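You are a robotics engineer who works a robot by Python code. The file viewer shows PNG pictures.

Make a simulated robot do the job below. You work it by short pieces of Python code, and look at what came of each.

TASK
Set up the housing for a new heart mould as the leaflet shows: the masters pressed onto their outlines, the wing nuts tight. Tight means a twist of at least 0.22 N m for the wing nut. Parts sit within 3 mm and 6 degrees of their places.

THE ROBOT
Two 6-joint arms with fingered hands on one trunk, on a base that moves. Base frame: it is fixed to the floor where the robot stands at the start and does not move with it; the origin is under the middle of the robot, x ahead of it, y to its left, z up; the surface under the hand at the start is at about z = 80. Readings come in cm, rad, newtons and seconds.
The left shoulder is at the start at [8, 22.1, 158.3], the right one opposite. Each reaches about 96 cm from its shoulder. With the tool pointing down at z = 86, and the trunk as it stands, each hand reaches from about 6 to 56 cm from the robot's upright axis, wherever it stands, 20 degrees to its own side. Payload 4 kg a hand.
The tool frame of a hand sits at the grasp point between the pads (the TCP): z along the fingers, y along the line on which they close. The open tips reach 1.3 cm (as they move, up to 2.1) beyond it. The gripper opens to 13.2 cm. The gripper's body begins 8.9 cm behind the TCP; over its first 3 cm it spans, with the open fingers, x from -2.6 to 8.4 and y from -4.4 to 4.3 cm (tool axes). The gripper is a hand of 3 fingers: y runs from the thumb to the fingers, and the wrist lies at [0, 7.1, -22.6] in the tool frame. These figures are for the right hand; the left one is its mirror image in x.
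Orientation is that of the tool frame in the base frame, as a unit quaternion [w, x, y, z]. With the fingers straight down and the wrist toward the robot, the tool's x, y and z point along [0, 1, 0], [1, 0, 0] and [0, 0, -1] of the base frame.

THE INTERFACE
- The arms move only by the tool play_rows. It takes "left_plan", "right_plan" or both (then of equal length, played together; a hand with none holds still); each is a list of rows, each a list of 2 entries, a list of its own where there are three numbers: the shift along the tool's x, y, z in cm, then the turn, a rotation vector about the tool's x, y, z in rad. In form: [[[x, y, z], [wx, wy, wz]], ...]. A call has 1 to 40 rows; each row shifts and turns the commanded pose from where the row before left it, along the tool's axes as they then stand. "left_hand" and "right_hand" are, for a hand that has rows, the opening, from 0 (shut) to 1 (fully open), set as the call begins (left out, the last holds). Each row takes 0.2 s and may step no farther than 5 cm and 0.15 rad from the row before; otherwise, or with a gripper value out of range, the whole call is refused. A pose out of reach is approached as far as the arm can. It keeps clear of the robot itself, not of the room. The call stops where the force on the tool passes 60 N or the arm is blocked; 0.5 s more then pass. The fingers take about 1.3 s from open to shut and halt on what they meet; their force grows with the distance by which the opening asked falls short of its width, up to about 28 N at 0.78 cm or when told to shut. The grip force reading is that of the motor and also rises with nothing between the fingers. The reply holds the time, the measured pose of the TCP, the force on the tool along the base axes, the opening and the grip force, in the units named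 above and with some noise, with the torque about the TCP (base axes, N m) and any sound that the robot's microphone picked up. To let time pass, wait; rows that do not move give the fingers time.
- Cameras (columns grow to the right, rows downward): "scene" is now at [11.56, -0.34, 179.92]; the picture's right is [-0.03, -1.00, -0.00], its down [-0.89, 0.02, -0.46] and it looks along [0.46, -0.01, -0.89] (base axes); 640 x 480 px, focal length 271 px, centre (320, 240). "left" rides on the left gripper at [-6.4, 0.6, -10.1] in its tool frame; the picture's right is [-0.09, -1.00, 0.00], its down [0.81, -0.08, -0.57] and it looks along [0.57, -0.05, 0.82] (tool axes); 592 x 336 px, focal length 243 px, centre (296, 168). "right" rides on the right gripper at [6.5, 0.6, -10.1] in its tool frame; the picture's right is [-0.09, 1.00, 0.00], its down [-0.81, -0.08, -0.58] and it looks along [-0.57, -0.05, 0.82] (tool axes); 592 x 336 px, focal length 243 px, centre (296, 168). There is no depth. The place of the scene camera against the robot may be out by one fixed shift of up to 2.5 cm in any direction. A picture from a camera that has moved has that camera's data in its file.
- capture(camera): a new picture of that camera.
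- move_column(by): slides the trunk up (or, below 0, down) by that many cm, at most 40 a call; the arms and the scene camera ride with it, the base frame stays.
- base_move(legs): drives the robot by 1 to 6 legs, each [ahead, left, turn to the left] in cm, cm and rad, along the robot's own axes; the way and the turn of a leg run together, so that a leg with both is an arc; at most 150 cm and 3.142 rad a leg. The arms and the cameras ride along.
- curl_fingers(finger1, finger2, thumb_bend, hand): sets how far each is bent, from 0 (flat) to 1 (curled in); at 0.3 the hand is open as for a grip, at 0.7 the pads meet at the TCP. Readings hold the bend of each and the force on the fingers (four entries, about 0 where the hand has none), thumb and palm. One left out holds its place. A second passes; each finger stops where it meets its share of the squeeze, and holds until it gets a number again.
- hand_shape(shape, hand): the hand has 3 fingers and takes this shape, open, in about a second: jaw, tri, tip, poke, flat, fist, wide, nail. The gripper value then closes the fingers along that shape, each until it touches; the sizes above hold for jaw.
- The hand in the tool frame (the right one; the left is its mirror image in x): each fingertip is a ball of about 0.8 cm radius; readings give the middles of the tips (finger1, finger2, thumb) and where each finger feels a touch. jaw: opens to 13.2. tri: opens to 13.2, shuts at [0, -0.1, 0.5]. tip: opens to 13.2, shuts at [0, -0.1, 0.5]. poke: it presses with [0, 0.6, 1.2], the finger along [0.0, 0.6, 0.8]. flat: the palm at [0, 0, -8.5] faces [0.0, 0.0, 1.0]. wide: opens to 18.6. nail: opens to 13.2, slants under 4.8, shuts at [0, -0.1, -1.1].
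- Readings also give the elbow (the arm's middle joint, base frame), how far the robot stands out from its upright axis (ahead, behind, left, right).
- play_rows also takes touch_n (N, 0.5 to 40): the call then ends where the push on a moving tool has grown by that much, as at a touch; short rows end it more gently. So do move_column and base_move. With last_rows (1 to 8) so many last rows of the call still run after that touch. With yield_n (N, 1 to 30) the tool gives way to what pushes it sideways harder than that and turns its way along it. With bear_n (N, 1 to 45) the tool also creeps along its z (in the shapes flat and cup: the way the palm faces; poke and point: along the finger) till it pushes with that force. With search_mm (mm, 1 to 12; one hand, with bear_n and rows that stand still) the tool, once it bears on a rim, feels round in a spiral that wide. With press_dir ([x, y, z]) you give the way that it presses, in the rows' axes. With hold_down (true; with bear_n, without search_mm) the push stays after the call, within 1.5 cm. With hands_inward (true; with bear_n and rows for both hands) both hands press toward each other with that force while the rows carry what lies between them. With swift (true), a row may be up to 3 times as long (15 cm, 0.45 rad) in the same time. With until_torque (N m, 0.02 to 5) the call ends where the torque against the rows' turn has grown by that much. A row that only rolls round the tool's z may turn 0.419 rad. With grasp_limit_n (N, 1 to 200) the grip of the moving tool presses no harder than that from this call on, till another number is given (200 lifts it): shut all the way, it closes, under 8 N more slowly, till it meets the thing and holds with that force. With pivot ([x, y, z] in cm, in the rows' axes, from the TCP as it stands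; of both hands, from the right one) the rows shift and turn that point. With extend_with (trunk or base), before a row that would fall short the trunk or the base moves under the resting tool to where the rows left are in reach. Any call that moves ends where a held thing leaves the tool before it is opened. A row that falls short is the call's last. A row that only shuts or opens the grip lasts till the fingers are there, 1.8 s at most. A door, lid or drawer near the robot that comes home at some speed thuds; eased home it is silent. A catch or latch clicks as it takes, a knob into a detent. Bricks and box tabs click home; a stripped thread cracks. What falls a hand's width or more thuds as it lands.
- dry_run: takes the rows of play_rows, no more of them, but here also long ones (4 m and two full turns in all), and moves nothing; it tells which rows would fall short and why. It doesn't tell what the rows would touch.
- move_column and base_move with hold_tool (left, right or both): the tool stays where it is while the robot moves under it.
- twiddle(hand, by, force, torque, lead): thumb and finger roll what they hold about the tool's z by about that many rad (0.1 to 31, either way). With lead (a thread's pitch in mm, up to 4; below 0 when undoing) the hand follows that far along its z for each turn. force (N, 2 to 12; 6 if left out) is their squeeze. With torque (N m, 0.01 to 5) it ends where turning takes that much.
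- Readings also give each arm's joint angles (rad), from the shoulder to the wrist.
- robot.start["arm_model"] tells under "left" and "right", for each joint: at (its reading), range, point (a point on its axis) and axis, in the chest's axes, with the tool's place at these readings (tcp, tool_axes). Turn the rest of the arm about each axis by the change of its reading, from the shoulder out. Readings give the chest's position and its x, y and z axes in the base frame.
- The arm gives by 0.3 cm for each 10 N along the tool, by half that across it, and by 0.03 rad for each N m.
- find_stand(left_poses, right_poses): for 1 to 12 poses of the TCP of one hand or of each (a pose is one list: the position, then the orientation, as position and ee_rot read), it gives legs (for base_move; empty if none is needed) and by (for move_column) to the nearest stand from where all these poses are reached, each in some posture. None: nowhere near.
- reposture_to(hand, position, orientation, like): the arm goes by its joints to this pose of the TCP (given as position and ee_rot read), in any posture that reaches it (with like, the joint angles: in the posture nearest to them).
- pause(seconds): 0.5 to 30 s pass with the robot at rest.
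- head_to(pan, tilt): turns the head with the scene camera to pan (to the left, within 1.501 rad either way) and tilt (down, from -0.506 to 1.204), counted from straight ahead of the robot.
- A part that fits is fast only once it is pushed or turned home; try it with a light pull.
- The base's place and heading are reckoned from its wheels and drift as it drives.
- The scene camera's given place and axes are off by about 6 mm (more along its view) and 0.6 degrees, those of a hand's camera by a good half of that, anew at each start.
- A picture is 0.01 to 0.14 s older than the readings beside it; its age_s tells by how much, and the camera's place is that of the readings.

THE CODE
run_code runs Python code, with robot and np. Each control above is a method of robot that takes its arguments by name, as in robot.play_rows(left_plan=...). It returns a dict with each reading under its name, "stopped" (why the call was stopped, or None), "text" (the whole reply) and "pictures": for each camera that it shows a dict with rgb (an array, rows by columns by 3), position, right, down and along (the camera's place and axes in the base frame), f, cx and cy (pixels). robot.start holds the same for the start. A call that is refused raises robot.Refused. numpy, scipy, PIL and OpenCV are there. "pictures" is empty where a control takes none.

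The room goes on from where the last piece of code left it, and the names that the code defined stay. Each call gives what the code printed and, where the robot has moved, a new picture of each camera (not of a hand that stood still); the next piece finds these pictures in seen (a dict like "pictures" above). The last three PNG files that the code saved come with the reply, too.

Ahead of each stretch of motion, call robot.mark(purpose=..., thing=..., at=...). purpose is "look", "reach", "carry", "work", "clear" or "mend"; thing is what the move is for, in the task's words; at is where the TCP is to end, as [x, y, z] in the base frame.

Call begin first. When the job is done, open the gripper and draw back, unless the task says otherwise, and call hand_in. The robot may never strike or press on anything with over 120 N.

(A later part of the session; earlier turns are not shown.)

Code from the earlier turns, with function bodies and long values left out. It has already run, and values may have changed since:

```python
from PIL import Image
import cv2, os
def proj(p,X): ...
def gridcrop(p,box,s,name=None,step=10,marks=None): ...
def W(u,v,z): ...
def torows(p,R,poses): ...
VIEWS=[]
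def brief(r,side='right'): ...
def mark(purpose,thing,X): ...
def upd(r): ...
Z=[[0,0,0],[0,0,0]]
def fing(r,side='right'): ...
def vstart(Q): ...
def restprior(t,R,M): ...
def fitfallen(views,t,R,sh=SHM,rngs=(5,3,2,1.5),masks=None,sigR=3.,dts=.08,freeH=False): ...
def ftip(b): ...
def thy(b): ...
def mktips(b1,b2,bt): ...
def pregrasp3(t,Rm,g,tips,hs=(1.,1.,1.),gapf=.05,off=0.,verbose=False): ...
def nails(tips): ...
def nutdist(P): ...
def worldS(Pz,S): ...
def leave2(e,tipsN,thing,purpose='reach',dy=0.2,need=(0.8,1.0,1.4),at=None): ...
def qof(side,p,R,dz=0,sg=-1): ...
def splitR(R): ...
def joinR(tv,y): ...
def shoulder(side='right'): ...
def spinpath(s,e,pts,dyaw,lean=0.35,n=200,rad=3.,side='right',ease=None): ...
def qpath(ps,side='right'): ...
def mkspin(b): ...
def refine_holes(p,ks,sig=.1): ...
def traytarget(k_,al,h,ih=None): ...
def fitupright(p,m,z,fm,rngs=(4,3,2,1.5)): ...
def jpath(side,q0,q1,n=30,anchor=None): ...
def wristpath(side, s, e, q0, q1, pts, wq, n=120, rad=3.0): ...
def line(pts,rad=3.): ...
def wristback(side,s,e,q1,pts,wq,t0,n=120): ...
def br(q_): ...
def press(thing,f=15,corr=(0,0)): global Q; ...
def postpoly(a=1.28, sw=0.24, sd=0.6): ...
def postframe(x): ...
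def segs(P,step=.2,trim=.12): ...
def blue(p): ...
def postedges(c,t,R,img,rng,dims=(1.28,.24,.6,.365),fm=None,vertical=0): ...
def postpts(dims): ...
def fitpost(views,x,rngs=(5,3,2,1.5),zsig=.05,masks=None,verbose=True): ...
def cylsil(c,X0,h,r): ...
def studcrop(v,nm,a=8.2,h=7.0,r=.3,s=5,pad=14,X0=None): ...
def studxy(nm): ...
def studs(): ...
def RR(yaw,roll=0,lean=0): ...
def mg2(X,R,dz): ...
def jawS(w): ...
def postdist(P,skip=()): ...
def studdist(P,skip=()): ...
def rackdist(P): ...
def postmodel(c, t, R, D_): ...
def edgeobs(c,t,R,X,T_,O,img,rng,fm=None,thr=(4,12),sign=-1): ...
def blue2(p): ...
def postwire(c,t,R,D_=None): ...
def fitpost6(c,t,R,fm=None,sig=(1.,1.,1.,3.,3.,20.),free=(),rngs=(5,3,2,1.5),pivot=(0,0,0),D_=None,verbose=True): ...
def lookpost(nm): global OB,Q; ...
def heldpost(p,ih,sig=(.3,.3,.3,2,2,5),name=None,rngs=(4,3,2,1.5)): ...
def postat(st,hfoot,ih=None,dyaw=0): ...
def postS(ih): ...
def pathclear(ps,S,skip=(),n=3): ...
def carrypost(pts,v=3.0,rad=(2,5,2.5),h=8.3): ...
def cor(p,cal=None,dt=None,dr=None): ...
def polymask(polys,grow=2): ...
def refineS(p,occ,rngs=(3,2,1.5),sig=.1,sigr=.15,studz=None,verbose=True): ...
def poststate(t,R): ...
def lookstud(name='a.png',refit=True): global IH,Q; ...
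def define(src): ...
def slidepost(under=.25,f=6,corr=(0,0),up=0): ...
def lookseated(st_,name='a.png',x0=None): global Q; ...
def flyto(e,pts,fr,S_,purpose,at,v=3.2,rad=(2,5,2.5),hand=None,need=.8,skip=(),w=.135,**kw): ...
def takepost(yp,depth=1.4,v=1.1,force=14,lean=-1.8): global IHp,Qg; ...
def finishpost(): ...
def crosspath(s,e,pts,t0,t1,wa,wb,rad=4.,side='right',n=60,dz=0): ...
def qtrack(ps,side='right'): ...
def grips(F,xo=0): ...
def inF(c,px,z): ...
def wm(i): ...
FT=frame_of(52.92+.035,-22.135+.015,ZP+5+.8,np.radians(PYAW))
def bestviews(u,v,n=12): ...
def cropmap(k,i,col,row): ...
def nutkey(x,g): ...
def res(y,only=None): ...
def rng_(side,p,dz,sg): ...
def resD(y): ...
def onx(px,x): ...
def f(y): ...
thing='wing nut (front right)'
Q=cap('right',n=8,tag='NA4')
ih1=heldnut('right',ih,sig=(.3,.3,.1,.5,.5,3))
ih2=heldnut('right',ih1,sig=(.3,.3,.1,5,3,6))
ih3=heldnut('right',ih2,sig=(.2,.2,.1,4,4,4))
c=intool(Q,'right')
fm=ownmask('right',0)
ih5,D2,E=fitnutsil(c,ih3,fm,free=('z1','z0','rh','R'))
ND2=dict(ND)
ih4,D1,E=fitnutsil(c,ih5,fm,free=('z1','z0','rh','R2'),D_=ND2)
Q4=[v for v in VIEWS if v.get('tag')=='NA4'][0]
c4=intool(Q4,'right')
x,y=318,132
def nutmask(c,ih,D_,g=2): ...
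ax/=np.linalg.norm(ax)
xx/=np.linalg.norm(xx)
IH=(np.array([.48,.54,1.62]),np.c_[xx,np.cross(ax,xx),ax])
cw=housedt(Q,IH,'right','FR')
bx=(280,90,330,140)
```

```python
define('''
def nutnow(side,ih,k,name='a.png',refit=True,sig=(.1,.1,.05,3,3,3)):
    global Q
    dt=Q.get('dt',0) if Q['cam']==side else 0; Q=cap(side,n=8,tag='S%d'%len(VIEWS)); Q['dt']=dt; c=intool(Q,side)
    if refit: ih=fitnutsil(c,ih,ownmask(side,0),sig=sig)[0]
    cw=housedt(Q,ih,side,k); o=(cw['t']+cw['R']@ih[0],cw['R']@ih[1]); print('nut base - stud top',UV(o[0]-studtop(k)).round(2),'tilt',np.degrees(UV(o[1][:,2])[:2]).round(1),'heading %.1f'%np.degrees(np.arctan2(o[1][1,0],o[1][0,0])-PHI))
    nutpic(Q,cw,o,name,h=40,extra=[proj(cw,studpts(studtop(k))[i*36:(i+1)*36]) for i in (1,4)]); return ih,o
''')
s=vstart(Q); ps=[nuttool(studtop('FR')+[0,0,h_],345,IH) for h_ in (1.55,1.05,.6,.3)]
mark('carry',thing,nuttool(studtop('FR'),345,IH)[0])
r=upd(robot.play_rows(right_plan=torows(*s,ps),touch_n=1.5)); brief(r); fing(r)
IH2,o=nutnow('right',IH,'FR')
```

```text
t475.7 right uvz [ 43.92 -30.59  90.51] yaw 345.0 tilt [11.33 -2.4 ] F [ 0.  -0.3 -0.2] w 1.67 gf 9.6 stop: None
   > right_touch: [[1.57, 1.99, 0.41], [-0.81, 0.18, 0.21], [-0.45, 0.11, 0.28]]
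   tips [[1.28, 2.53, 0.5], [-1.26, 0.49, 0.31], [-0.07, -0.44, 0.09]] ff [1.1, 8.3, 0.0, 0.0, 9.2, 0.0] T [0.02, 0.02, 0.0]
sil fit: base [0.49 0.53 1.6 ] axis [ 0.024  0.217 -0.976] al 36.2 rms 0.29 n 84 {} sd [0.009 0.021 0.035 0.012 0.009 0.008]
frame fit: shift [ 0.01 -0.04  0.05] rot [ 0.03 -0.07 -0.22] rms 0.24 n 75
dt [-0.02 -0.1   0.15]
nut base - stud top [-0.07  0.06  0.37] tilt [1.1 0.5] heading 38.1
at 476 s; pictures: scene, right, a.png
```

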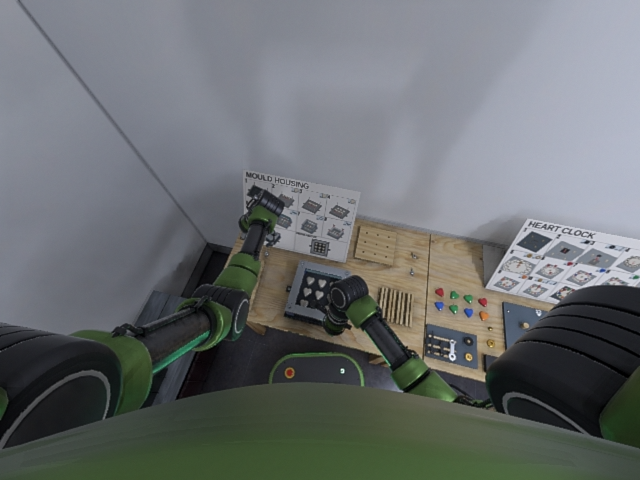

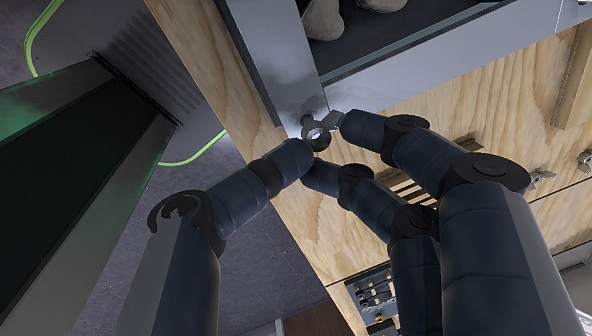

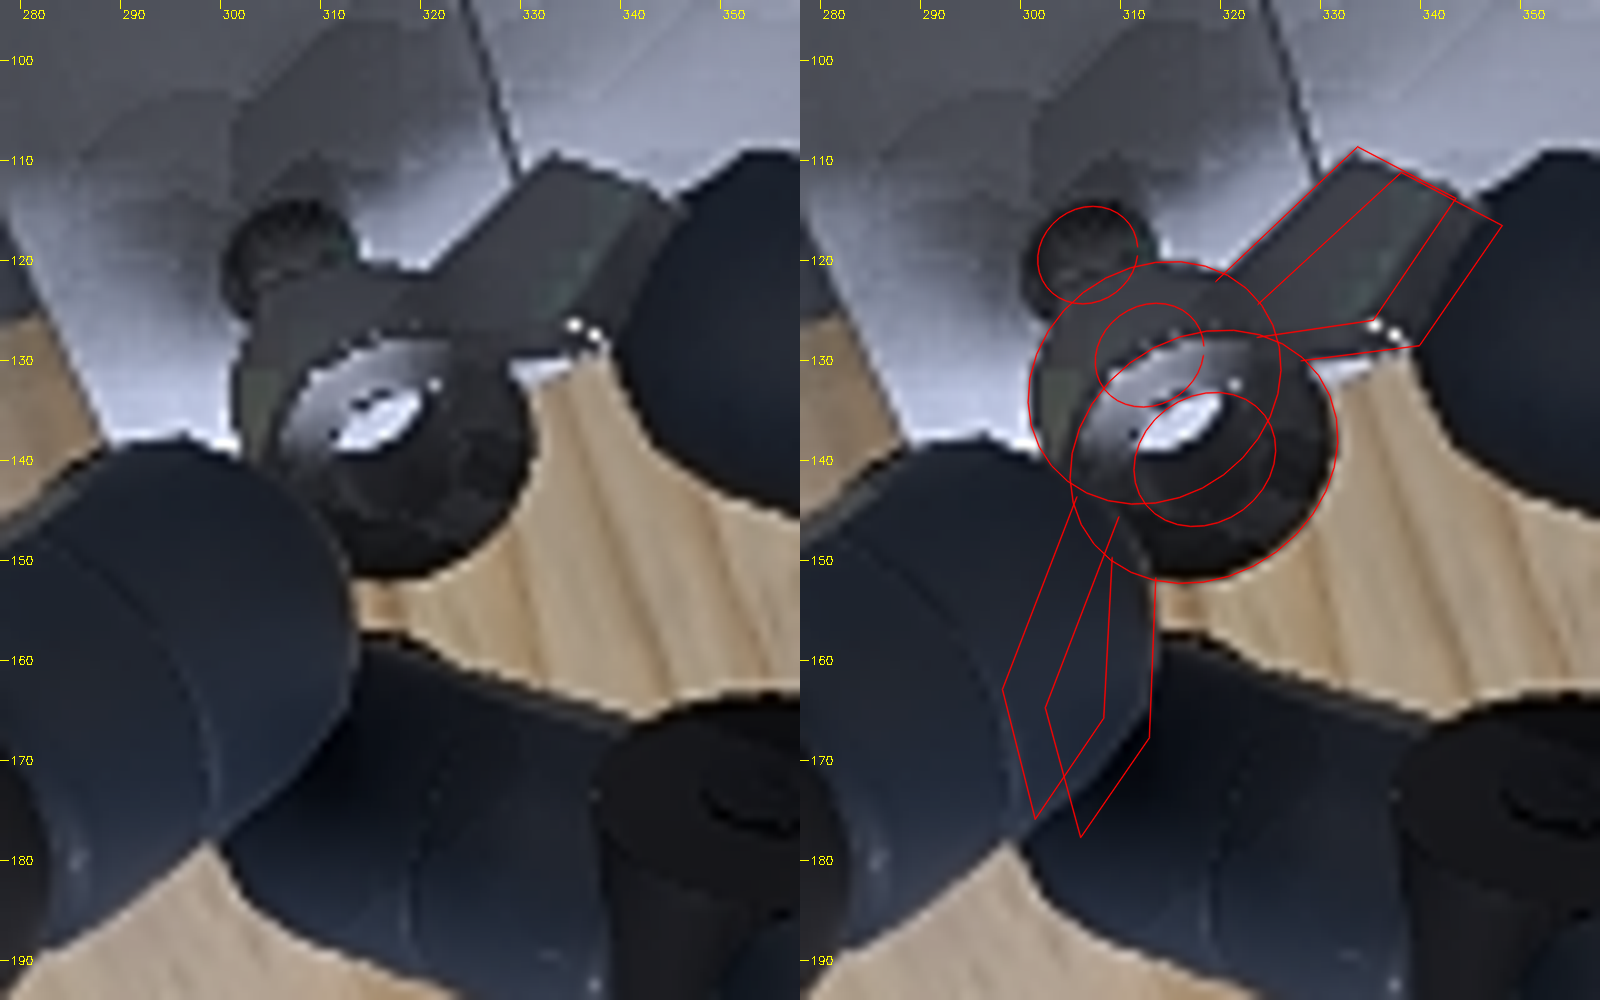

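```python
IH=IH2; s=vstart(Q); ps=[nuttool(studtop('FR')+W(-.014,-.01,h_),345,IH) for h_ in [.25]+list(np.arange(.15,-.5,-.06))]
r=upd(robot.play_rows(right_plan=torows(*s,ps),touch_n=1.5)); brief(r); fing(r)
IH2,o=nutnow('right',IH,'FR')
```

```text
t477.7 right uvz [ 43.92 -30.65  90.14] yaw 344.8 tilt [12.38 -2.17] F [-0.5  0.1 -1.4] w 1.94 gf 8.4 stop: stopped in row 7 (right hand): the force on the tool changed by as much as was asked; the commanded pose now lies on the row's line, as far along as the tool got
   > right_touch: [-, [-0.82, -0.2, 0.13], [-0.46, -0.28, 0.3]]
   > stopped in row 7 (right hand): the force on the tool changed by as much as was asked; the commanded pose now lies on the row's line, as far along as the tool got
   tips [[1.28, 2.53, 0.5], [-1.22, 0.19, 0.09], [-0.02, -0.76, 0.18]] ff [0.3, 7.8, 0.0, 0.1, 8.9, 0.0] T [-0.01, 0.02, 0.0]
sil fit: base [0.52 0.46 1.55] axis [-0.008  0.1   -0.995] al 40.0 rms 0.30 n 85 {} sd [0.009 0.022 0.036 0.011 0.008 0.008]
frame fit: shift [-0.06  0.08  0.05] rot [ 0.02 -0.02 -0.2 ] rms 0.21 n 72
dt [ 0.04 -0.18  0.1 ]
nut base - stud top [-0.06 -0.04 -0.01] tilt [-7.   0.2] heading 35.2
at 478 s; pictures: scene, right, a.png
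```

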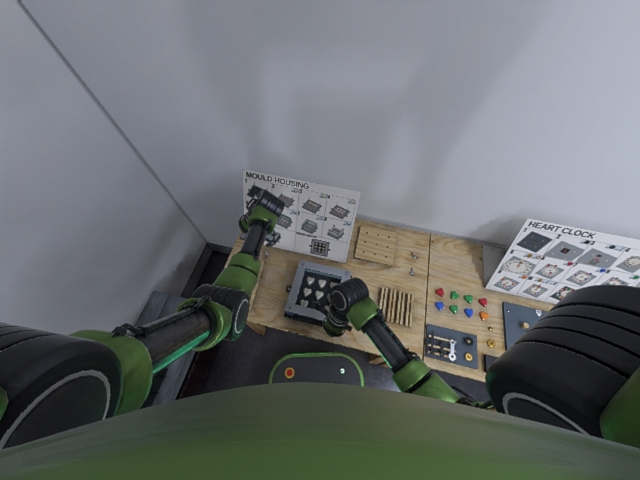

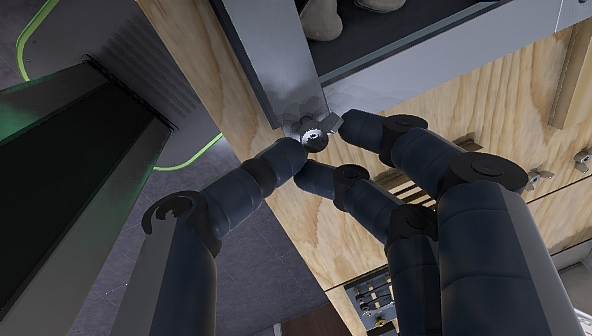

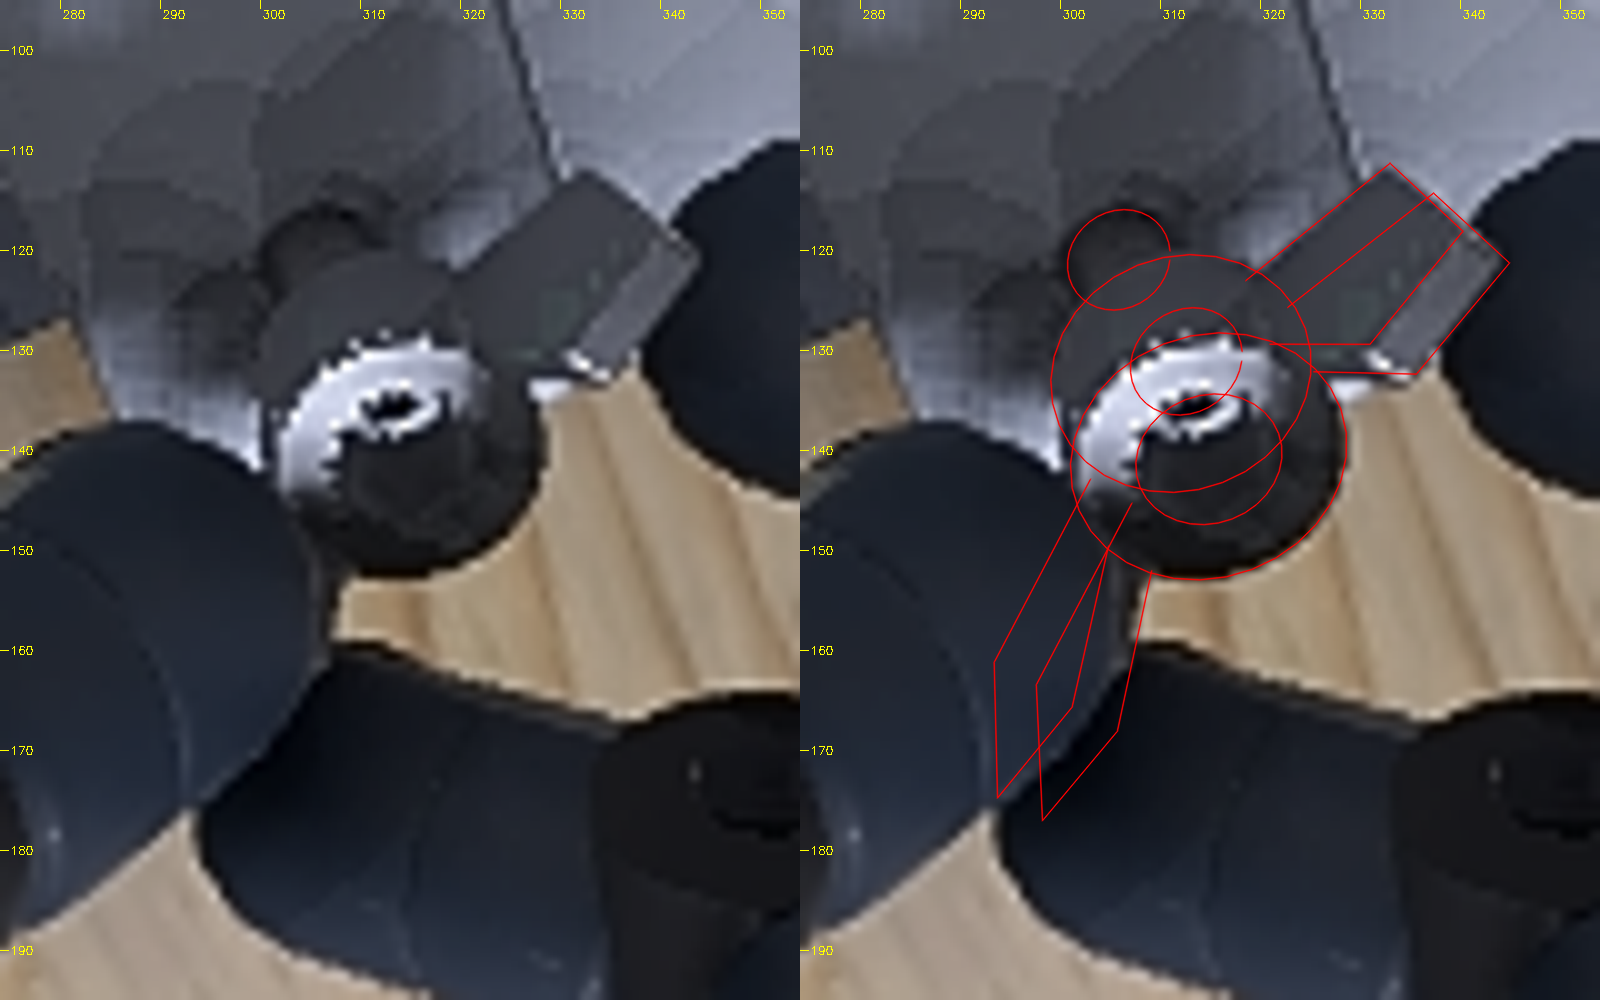

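```python
print(r['text'])
r=upd(robot.pause(seconds=.6)); brief(r); fing(r)
IH3,o=nutnow('right',IH2,'FR')
```

```text
t: 477.7
left_position: [61.38, 18.85, 91.01]
left_ee_rot: [0.013, 0.968, 0.251, 0.001]
left_contact_force: [0.2, -0.1, 1.2]
left_wrist_torque: [-0.03, 0.0, 0.03]
left_width: 3.61
left_finger_force: 0.1
left_shape: jaw
left_bend: [0.59, 0.59, 0.59]
left_finger forces: [0.0, 0.0, 0.1, 0.0, 0.0, 0.0]
left_fingertips: [[-1.2, 2.6, 0.43], [1.17, 2.61, 0.42], [-0.07, -2.58, 0.48]]
left_joint angles: [-0.204, 0.323, 0.0, 1.101, -0.66, -1.56, -1.349]
left_elbow: [32.78, 2.36, 122.51]
right_position: [50.17, -18.62, 90.12]
right_ee_rot: [0.07, 0.706, 0.7, 0.085]
right_contact_force: [-0.5, 0.0, -1.4]
right_wrist_torque: [-0.01, 0.02, 0.0]
right_width: 1.94
right_finger_force: 8.4
right_shape: fingers
right_bend: [0.6, 0.73, 0.74]
right_finger forces: [0.3, 7.8, 0.0, 0.1, 8.9, 0.0]
right_fingertips: [[1.28, 2.53, 0.5], [-1.22, 0.19, 0.09], [-0.02, -0.76, 0.18]]
right_touch: [-, [-0.82, -0.2, 0.13], [-0.46, -0.28, 0.3]]
right_joint angles: [-0.56, -0.358, 0.0, 1.845, 0.436, -1.681, 1.11]
right_elbow: [36.95, -49.31, 120.42]
right joints allow a turn about the tool's z of: [1.571, -0.698]
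trunk travel left (down, up): [-82.1, 1.9]
robot x, y, heading: [23.23, -26.03, 0.538]
stands out: [60.9, 29.0, 30.5, 34.2]
chest position: [23.0, -25.85, 156.78]
chest axes: [[0.8561, 0.5168, -0.0018], [-0.5168, 0.8561, 0.0], [0.0015, 0.0009, 1.0]]
head pan, tilt: [-0.026, 1.086]
stopped in row 7 (right hand): the force on the tool changed by as much as was asked; the commanded pose now lies on the row's line, as far along as the tool got
t478.3 right uvz [ 43.89 -30.67  90.09] yaw 344.8 tilt [12.36 -2.18] F [-1.9  0.1  0.2] w 1.85 gf 10.4 stop: None
   > left_mean force: [-0.1, 0.07, 0.16]
   > right_mean force: [-1.02, 0.2, 0.05]
   > right_touch: [[1.56, 1.97, 0.36], [-0.82, 0.01, 0.1], [-0.4, -0.14, 0.28]]
   tips [[1.28, 2.53, 0.5], [-1.2, 0.34, 0.2], [0.02, -0.63, 0.23]] ff [0.6, 9.4, 0.0, 0.0, 11.0, 0.0] T [-0.02, 0.01, 0.05]
sil fit: base [0.6  0.54 1.49] axis [-0.072  0.124 -0.99 ] al 38.9 rms 0.32 n 73 {} sd [0.011 0.02  0.037 0.016 0.011 0.011]
frame fit: shift [0.   0.01 0.  ] rot [ 0.02 -0.02 -0.24] rms 0.20 n 71
dt [ 0.03 -0.19  0.1 ]
nut base - stud top [-0.01  0.    0.02] tilt [-6.6 -3.6] heading 36.6
at 478 s; pictures: scene, a.png
```

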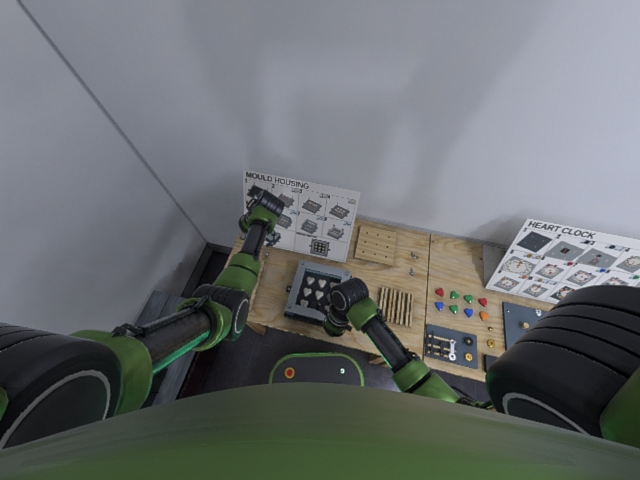

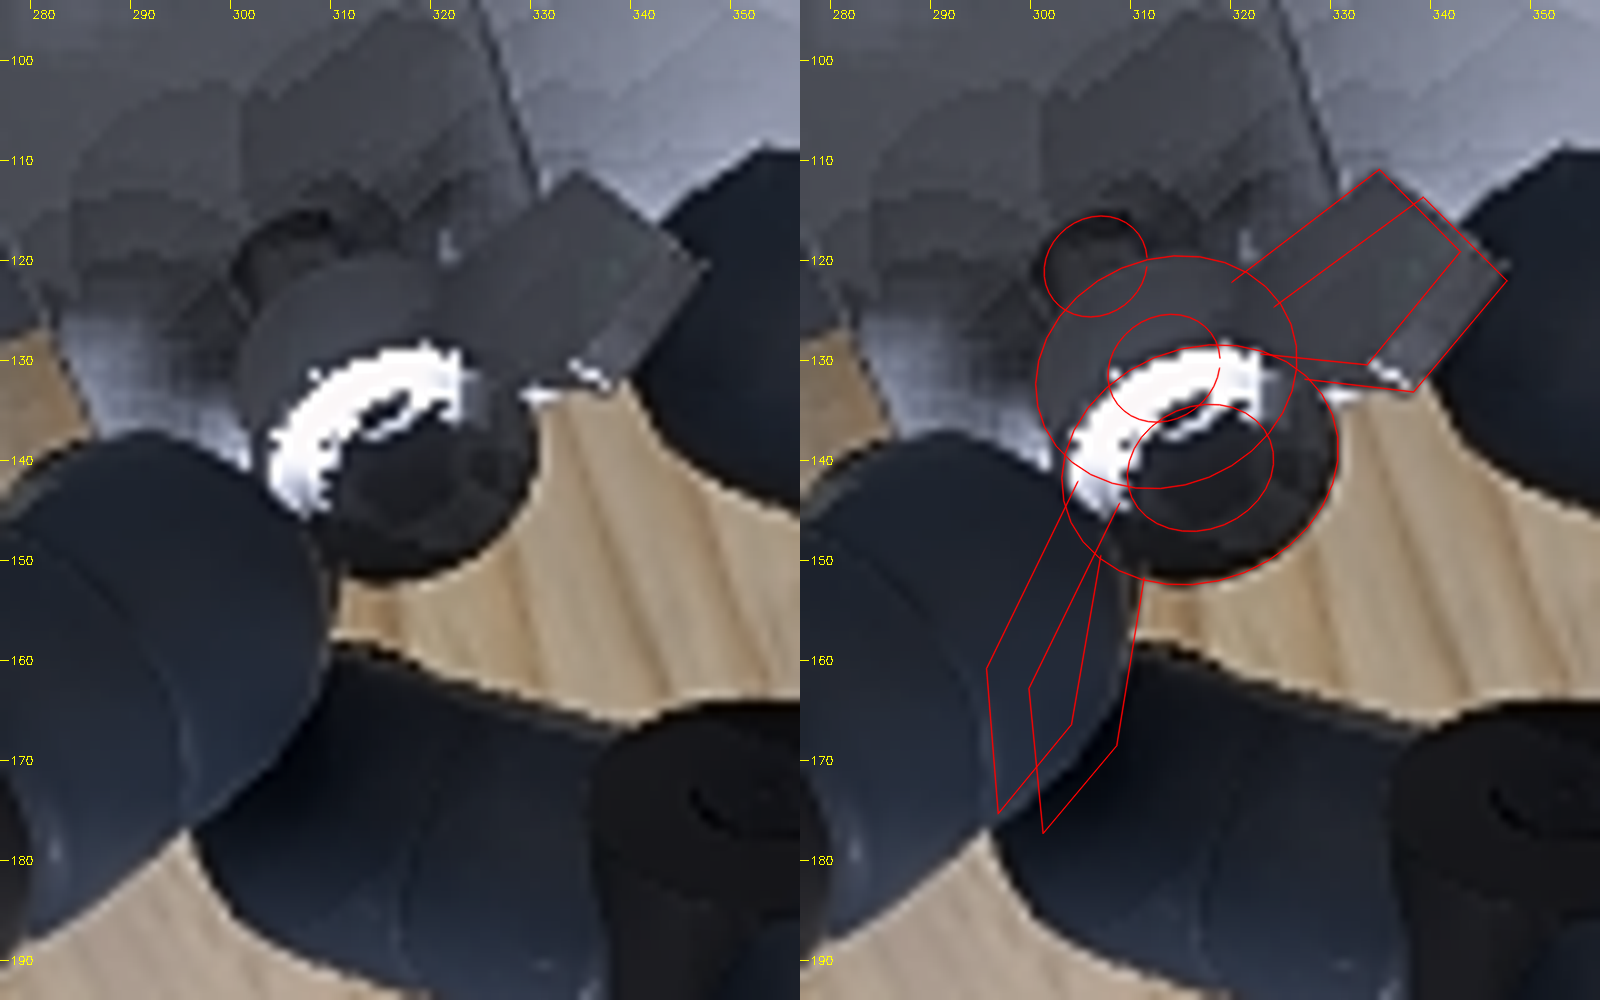

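```python
define('''
def squareup(ih,o,X,s,n=3,frac=1.):
    ax=o[1][:,2]; v=np.cross(ax,[0,0,1.]); rv=v/np.linalg.norm(v)*np.arcsin(np.linalg.norm(v))*frac; ps=[]
    for t in np.arange(1,n+1)/n:
        R=Rot.from_rotvec(rv*t).as_matrix()@s[1]; ps.append((o[0]*(1-t)+X*t-R@ih[0],R))
    return ps
''')
s=vstart(Q); ps=squareup(IH3,o,studtop('FR')+W(0,0,.0),s,n=4)
mark('work',thing,ps[-1][0])
r=upd(robot.play_rows(right_plan=torows(*s,ps)+[Z]*3)); brief(r); fing(r)
IH4,o=nutnow('right',IH3,'FR')
```

```text
t479.7 right uvz [ 44.1  -30.57  90.23] yaw 345.8 tilt [ 5.98 -5.71] F [-1.   0.4  0.2] w 1.84 gf 10.2 stop: None
   > left_mean force: [-0.37, 0.28, -0.27]
   > right_mean force: [-0.78, -0.17, -0.28]
   > right_touch: [[1.63, 1.97, 0.38], [-0.78, 0.12, 0.08], [-0.38, -0.09, 0.25]]
   tips [[1.25, 2.58, 0.43], [-1.26, 0.35, 0.24], [0.02, -0.63, 0.23]] ff [0.7, 9.3, 0.0, 0.0, 10.7, 0.0] T [-0.02, 0.01, -0.02]
sil fit: base [0.66 0.56 1.44] axis [-0.092  0.119 -0.989] al 38.8 rms 0.29 n 75 {} sd [0.012 0.02  0.033 0.012 0.009 0.009]
frame fit: shift [ 0.03 -0.02 -0.07] rot [ 0.04 -0.02 -0.3 ] rms 0.26 n 69
dt [-0.01 -0.16  0.17]
nut base - stud top [0.03 0.09 0.14] tilt [-0.7 -1.1] heading 36.8
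at 480 s; pictures: scene, right, a.png
```

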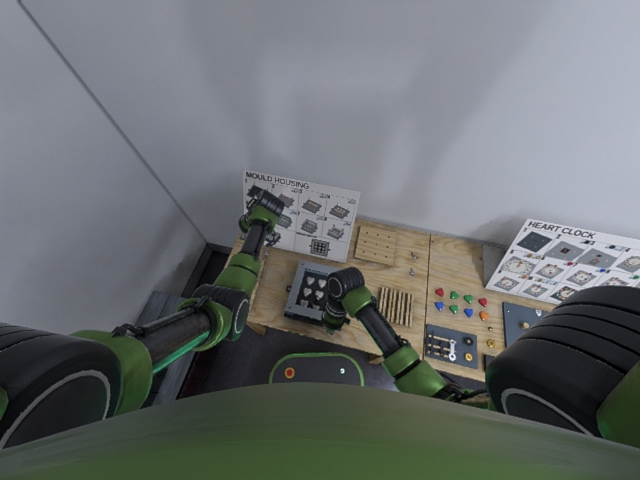

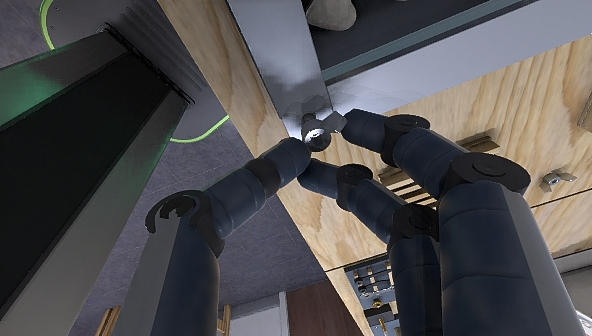

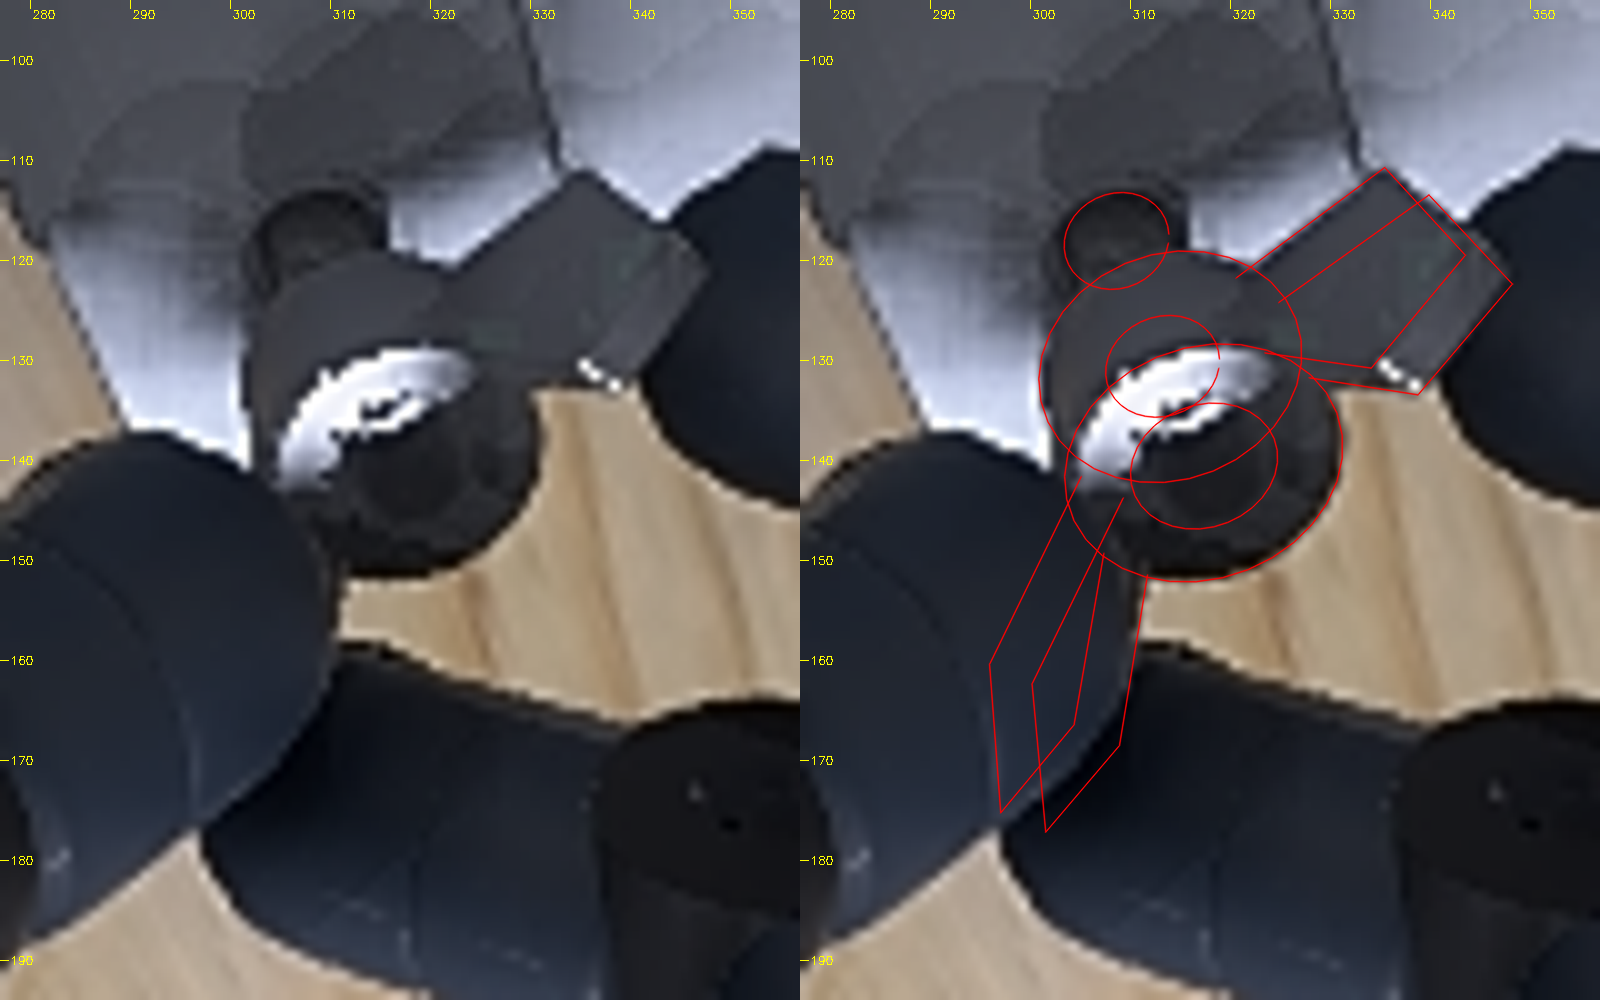

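```python
define('''
def turnposes(s,X,ang,dz,n,dxy=np.zeros(3),lead=2):
    ps=[]
    for i in range(1,n+1):
        t=i/n; Rz=Rot.from_rotvec([0,0,np.radians(ang)*t]).as_matrix(); ps.append((X+Rz@(s[0]-X)+(np.array([0,0,dz])+dxy)*min(1,i/lead),Rz@s[1]))
    return ps
''')
s=vstart(Q); ps=turnposes(s,studtop('FR'),-45,-.12,8)
r=upd(robot.play_rows(right_plan=torows(*s,ps)+[Z]*3,touch_n=4)); brief(r); fing(r)
IH5,o=nutnow('right',(IH4[0]+np.array([-.05,0,.09]),IH4[1]),'FR')
```

```text
t482.1 right uvz [ 44.25 -29.97  90.01] yaw 300.7 tilt [ 0.14 -8.18] F [0.1 0.4 0. ] w 1.82 gf 10.3 stop: None
   > left_mean force: [-0.17, 0.19, 0.17]
   > right_mean force: [-0.3, 0.52, -0.11]
   > right_touch: [[1.62, 1.96, 0.48], [-0.75, -0.05, 0.12], [-0.41, -0.07, 0.28]]
   tips [[1.25, 2.58, 0.43], [-1.26, 0.35, 0.24], [-0.04, -0.46, 0.22]] ff [0.8, 9.6, 0.0, 0.0, 10.9, 0.0] T [0.01, 0.01, 0.0]
sil fit: base [0.65 0.58 1.48] axis [-0.115  0.15  -0.982] al 38.1 rms 0.20 n 64 {} sd [0.013 0.026 0.035 0.023 0.008 0.01 ]
frame fit: shift [ 0.06 -0.04 -0.04] rot [ 0.04  0.06 -0.28] rms 0.23 n 68
dt [-0.07 -0.13  0.21]
nut base - stud top [ 0.12 -0.   -0.07] tilt [-1.5 -2.6] heading -7.6
at 482 s; pictures: scene, right, a.png
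```

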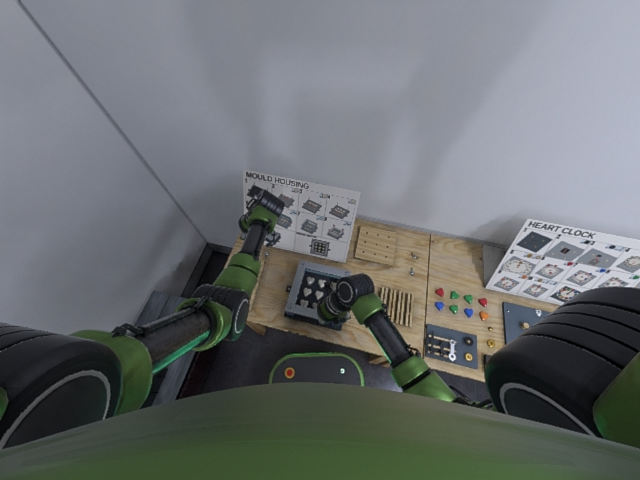

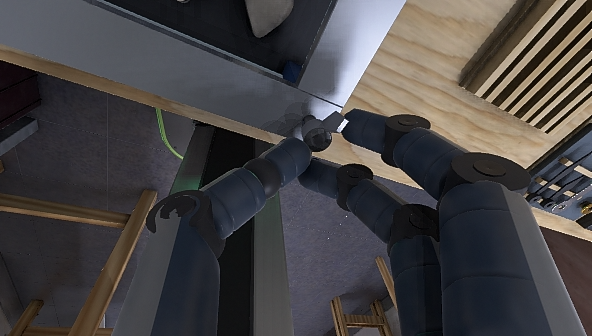

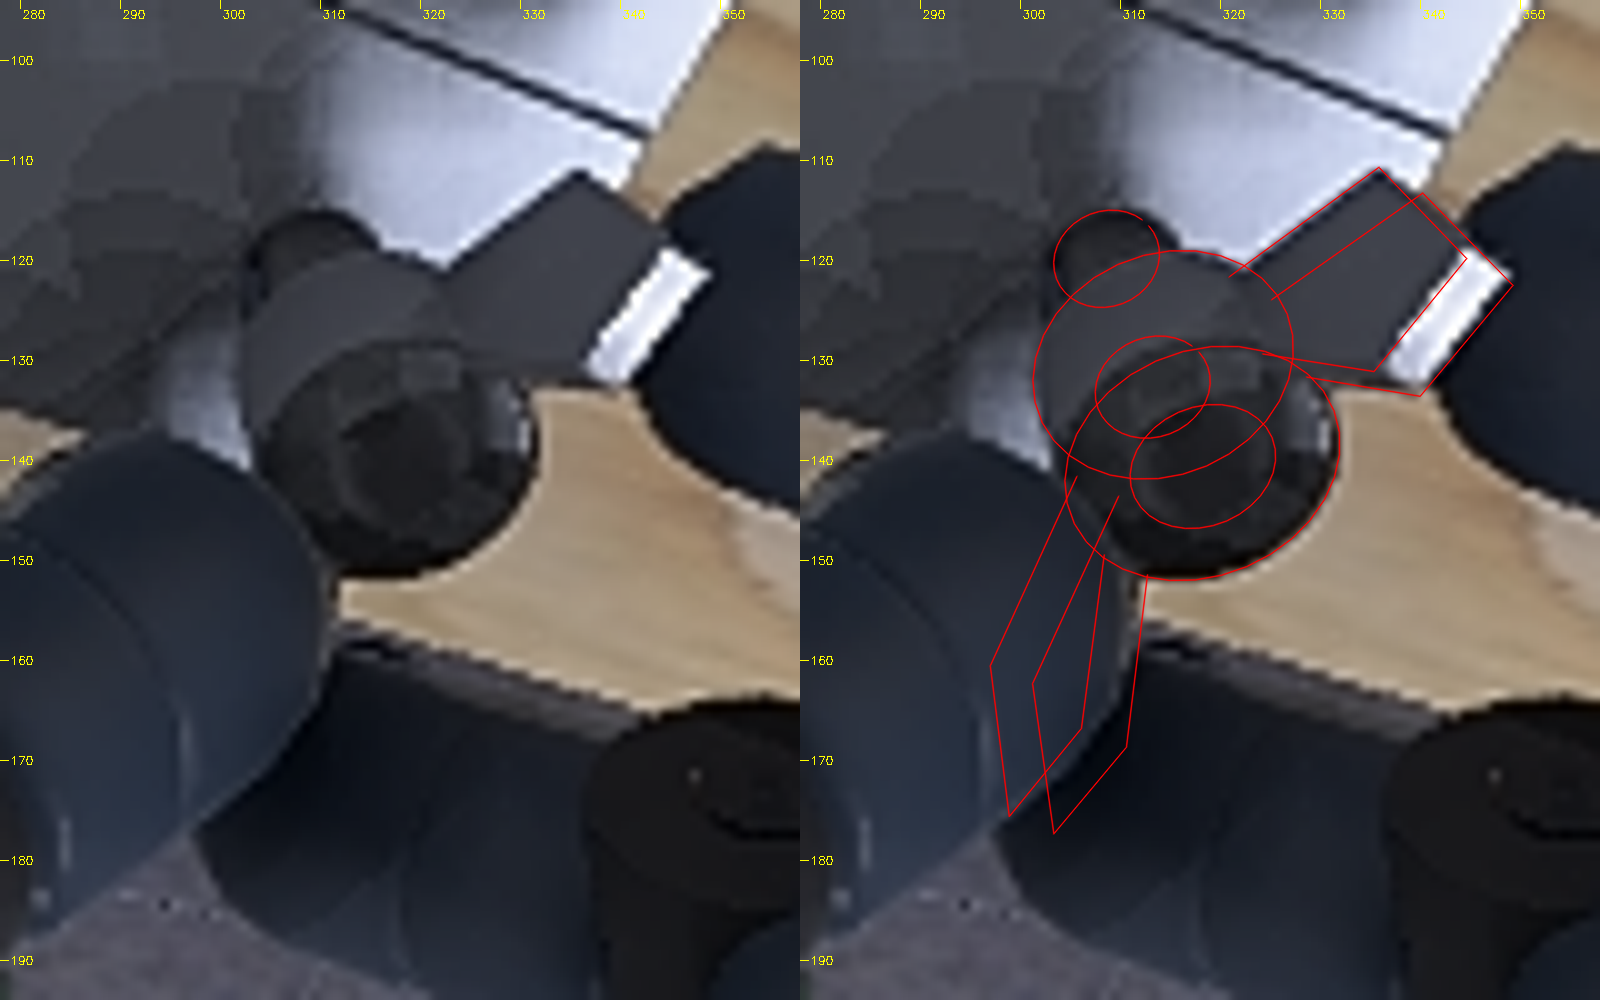

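```python
s=vstart(Q); ps=[(s[0]+W(0,0,-h_),s[1]) for h_ in np.arange(.05,.51,.05)]
r=upd(robot.play_rows(right_plan=torows(*s,ps),touch_n=1.8)); brief(r); fing(r)
IH6,o=nutnow('right',IH5,'FR')
```

```text
t484.5 right uvz [ 44.11 -29.87  89.51] yaw 300.7 tilt [ 0.3  -8.15] F [-0.5  0.6 -0.8] w 1.82 gf 10.1 stop: None
   > right_touch: [[1.58, 1.96, 0.44], [-0.79, -0.03, 0.11], [-0.35, -0.1, 0.3]]
   tips [[1.25, 2.58, 0.43], [-1.26, 0.35, 0.24], [-0.04, -0.46, 0.22]] ff [0.8, 9.5, 0.0, 0.0, 10.9, 0.0] T [-0.02, -0.01, -0.01]
sil fit: base [0.67 0.59 1.45] axis [-0.126  0.139 -0.982] al 37.8 rms 0.16 n 63 {} sd [0.014 0.027 0.034 0.02  0.008 0.011]
frame fit: shift [-0.07  0.09  0.04] rot [ 0.05  0.04 -0.24] rms 0.25 n 63
dt [ 0.01 -0.22  0.17]
nut base - stud top [ 0.09  0.02 -0.57] tilt [-2.5 -2.4] heading -7.1
at 484 s; pictures: scene, right, a.png
```

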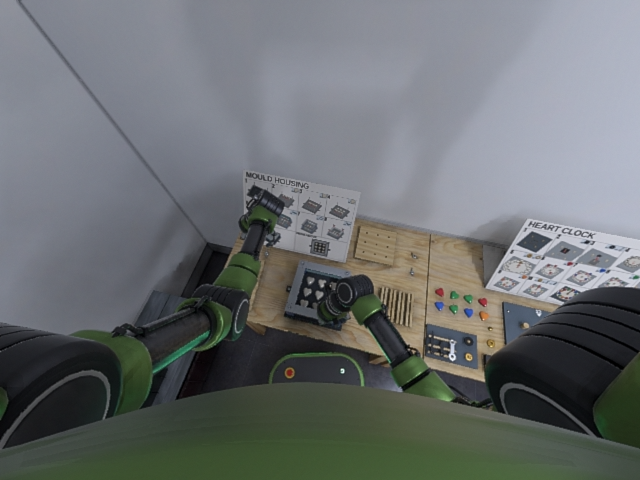

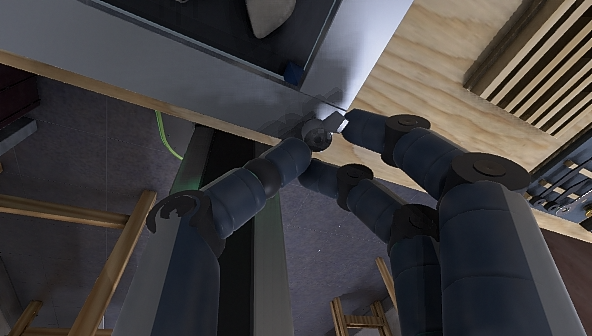

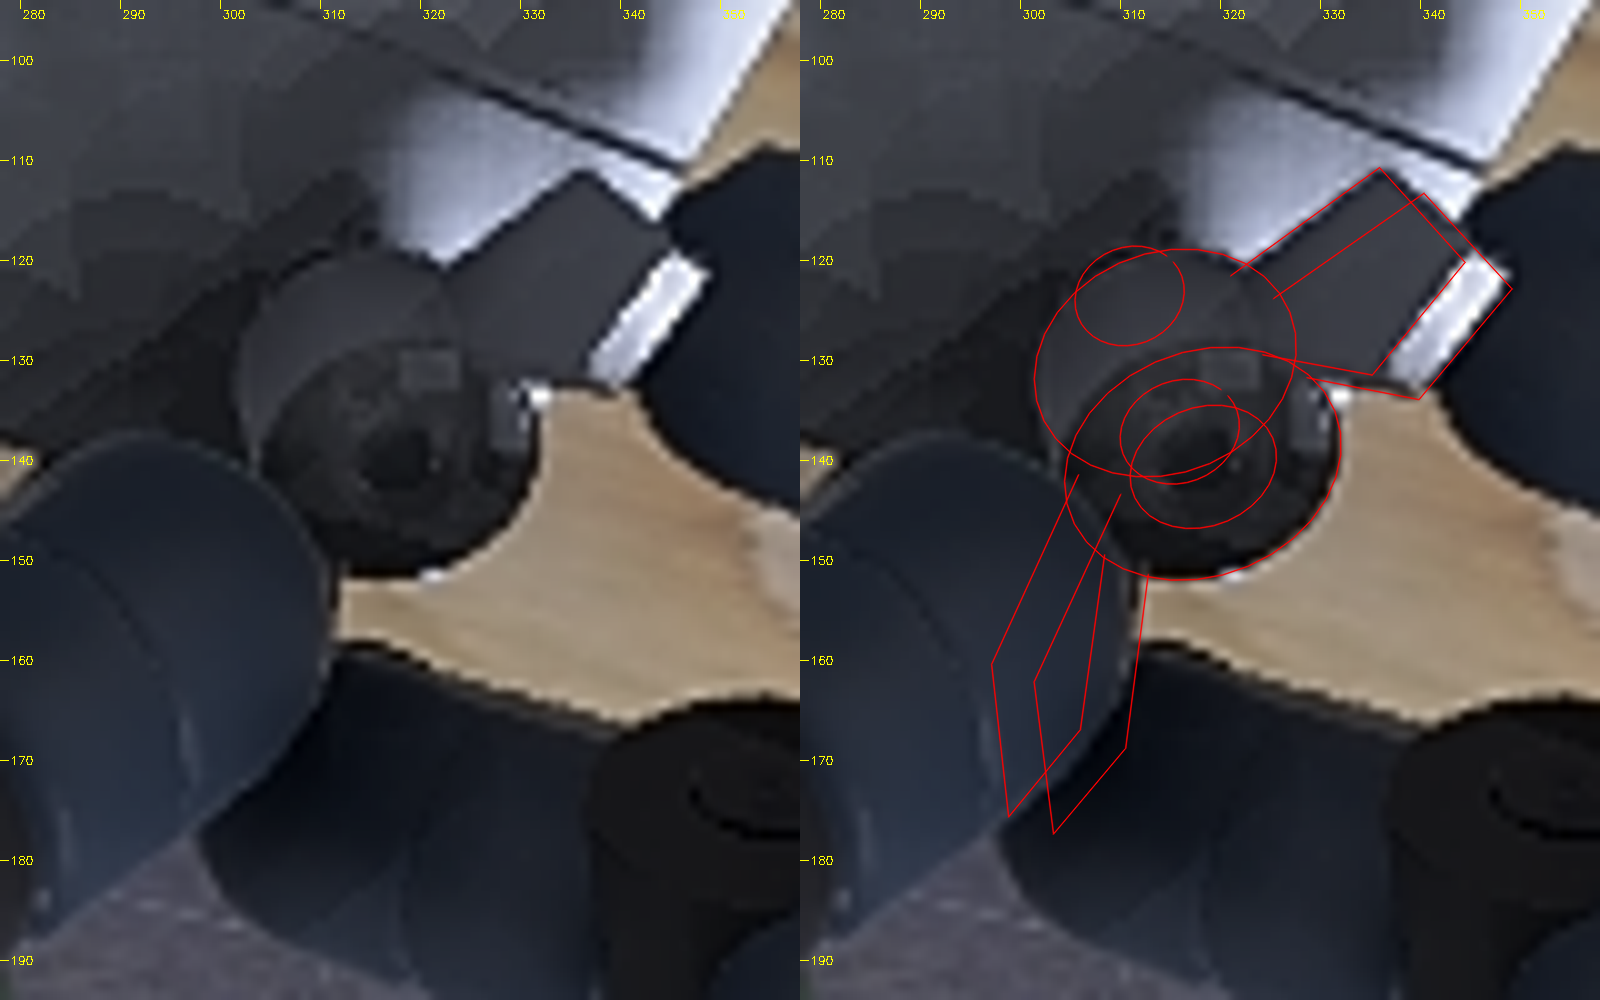

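```python
s=vstart(Q); ps=[(s[0]+W(0,0,-h_),s[1]) for h_ in np.arange(.05,.76,.05)]
r=upd(robot.play_rows(right_plan=torows(*s,ps),touch_n=1.8)); brief(r); fing(r)
IH7,o=nutnow('right',IH6,'FR')
```

```text
t485.8 right uvz [ 44.19 -29.91  89.44] yaw 300.7 tilt [ 0.22 -8.14] F [-0.5  0.9 -1.6] w 1.81 gf 10.3 stop: stopped in row 4 (right hand): the force on the tool changed by as much as was asked; the commanded pose now lies on the row's line, as far along as the tool got
   > right_touch: [[1.78, 2.04, 0.39], [-0.81, -0.05, 0.14], [-0.35, -0.07, 0.28]]
   > stopped in row 4 (right hand): the force on the tool changed by as much as was asked; the commanded pose now lies on the row's line, as far along as the tool got
   tips [[1.25, 2.58, 0.43], [-1.26, 0.35, 0.24], [-0.04, -0.46, 0.22]] ff [0.8, 9.4, 0.0, 0.1, 10.9, 0.0] T [0.01, -0.03, 0.01]
sil fit: base [0.69 0.57 1.44] axis [-0.13   0.166 -0.977] al 38.0 rms 0.20 n 65 {} sd [0.014 0.027 0.034 0.023 0.009 0.011]
frame fit: shift [ 0.08 -0.08  0.04] rot [ 0.07  0.06 -0.23] rms 0.24 n 62
dt [-0.07 -0.14  0.13]
nut base - stud top [ 0.09  0.09 -0.68] tilt [-1.8 -3.9] heading -7.4
at 486 s; pictures: scene, a.png
```

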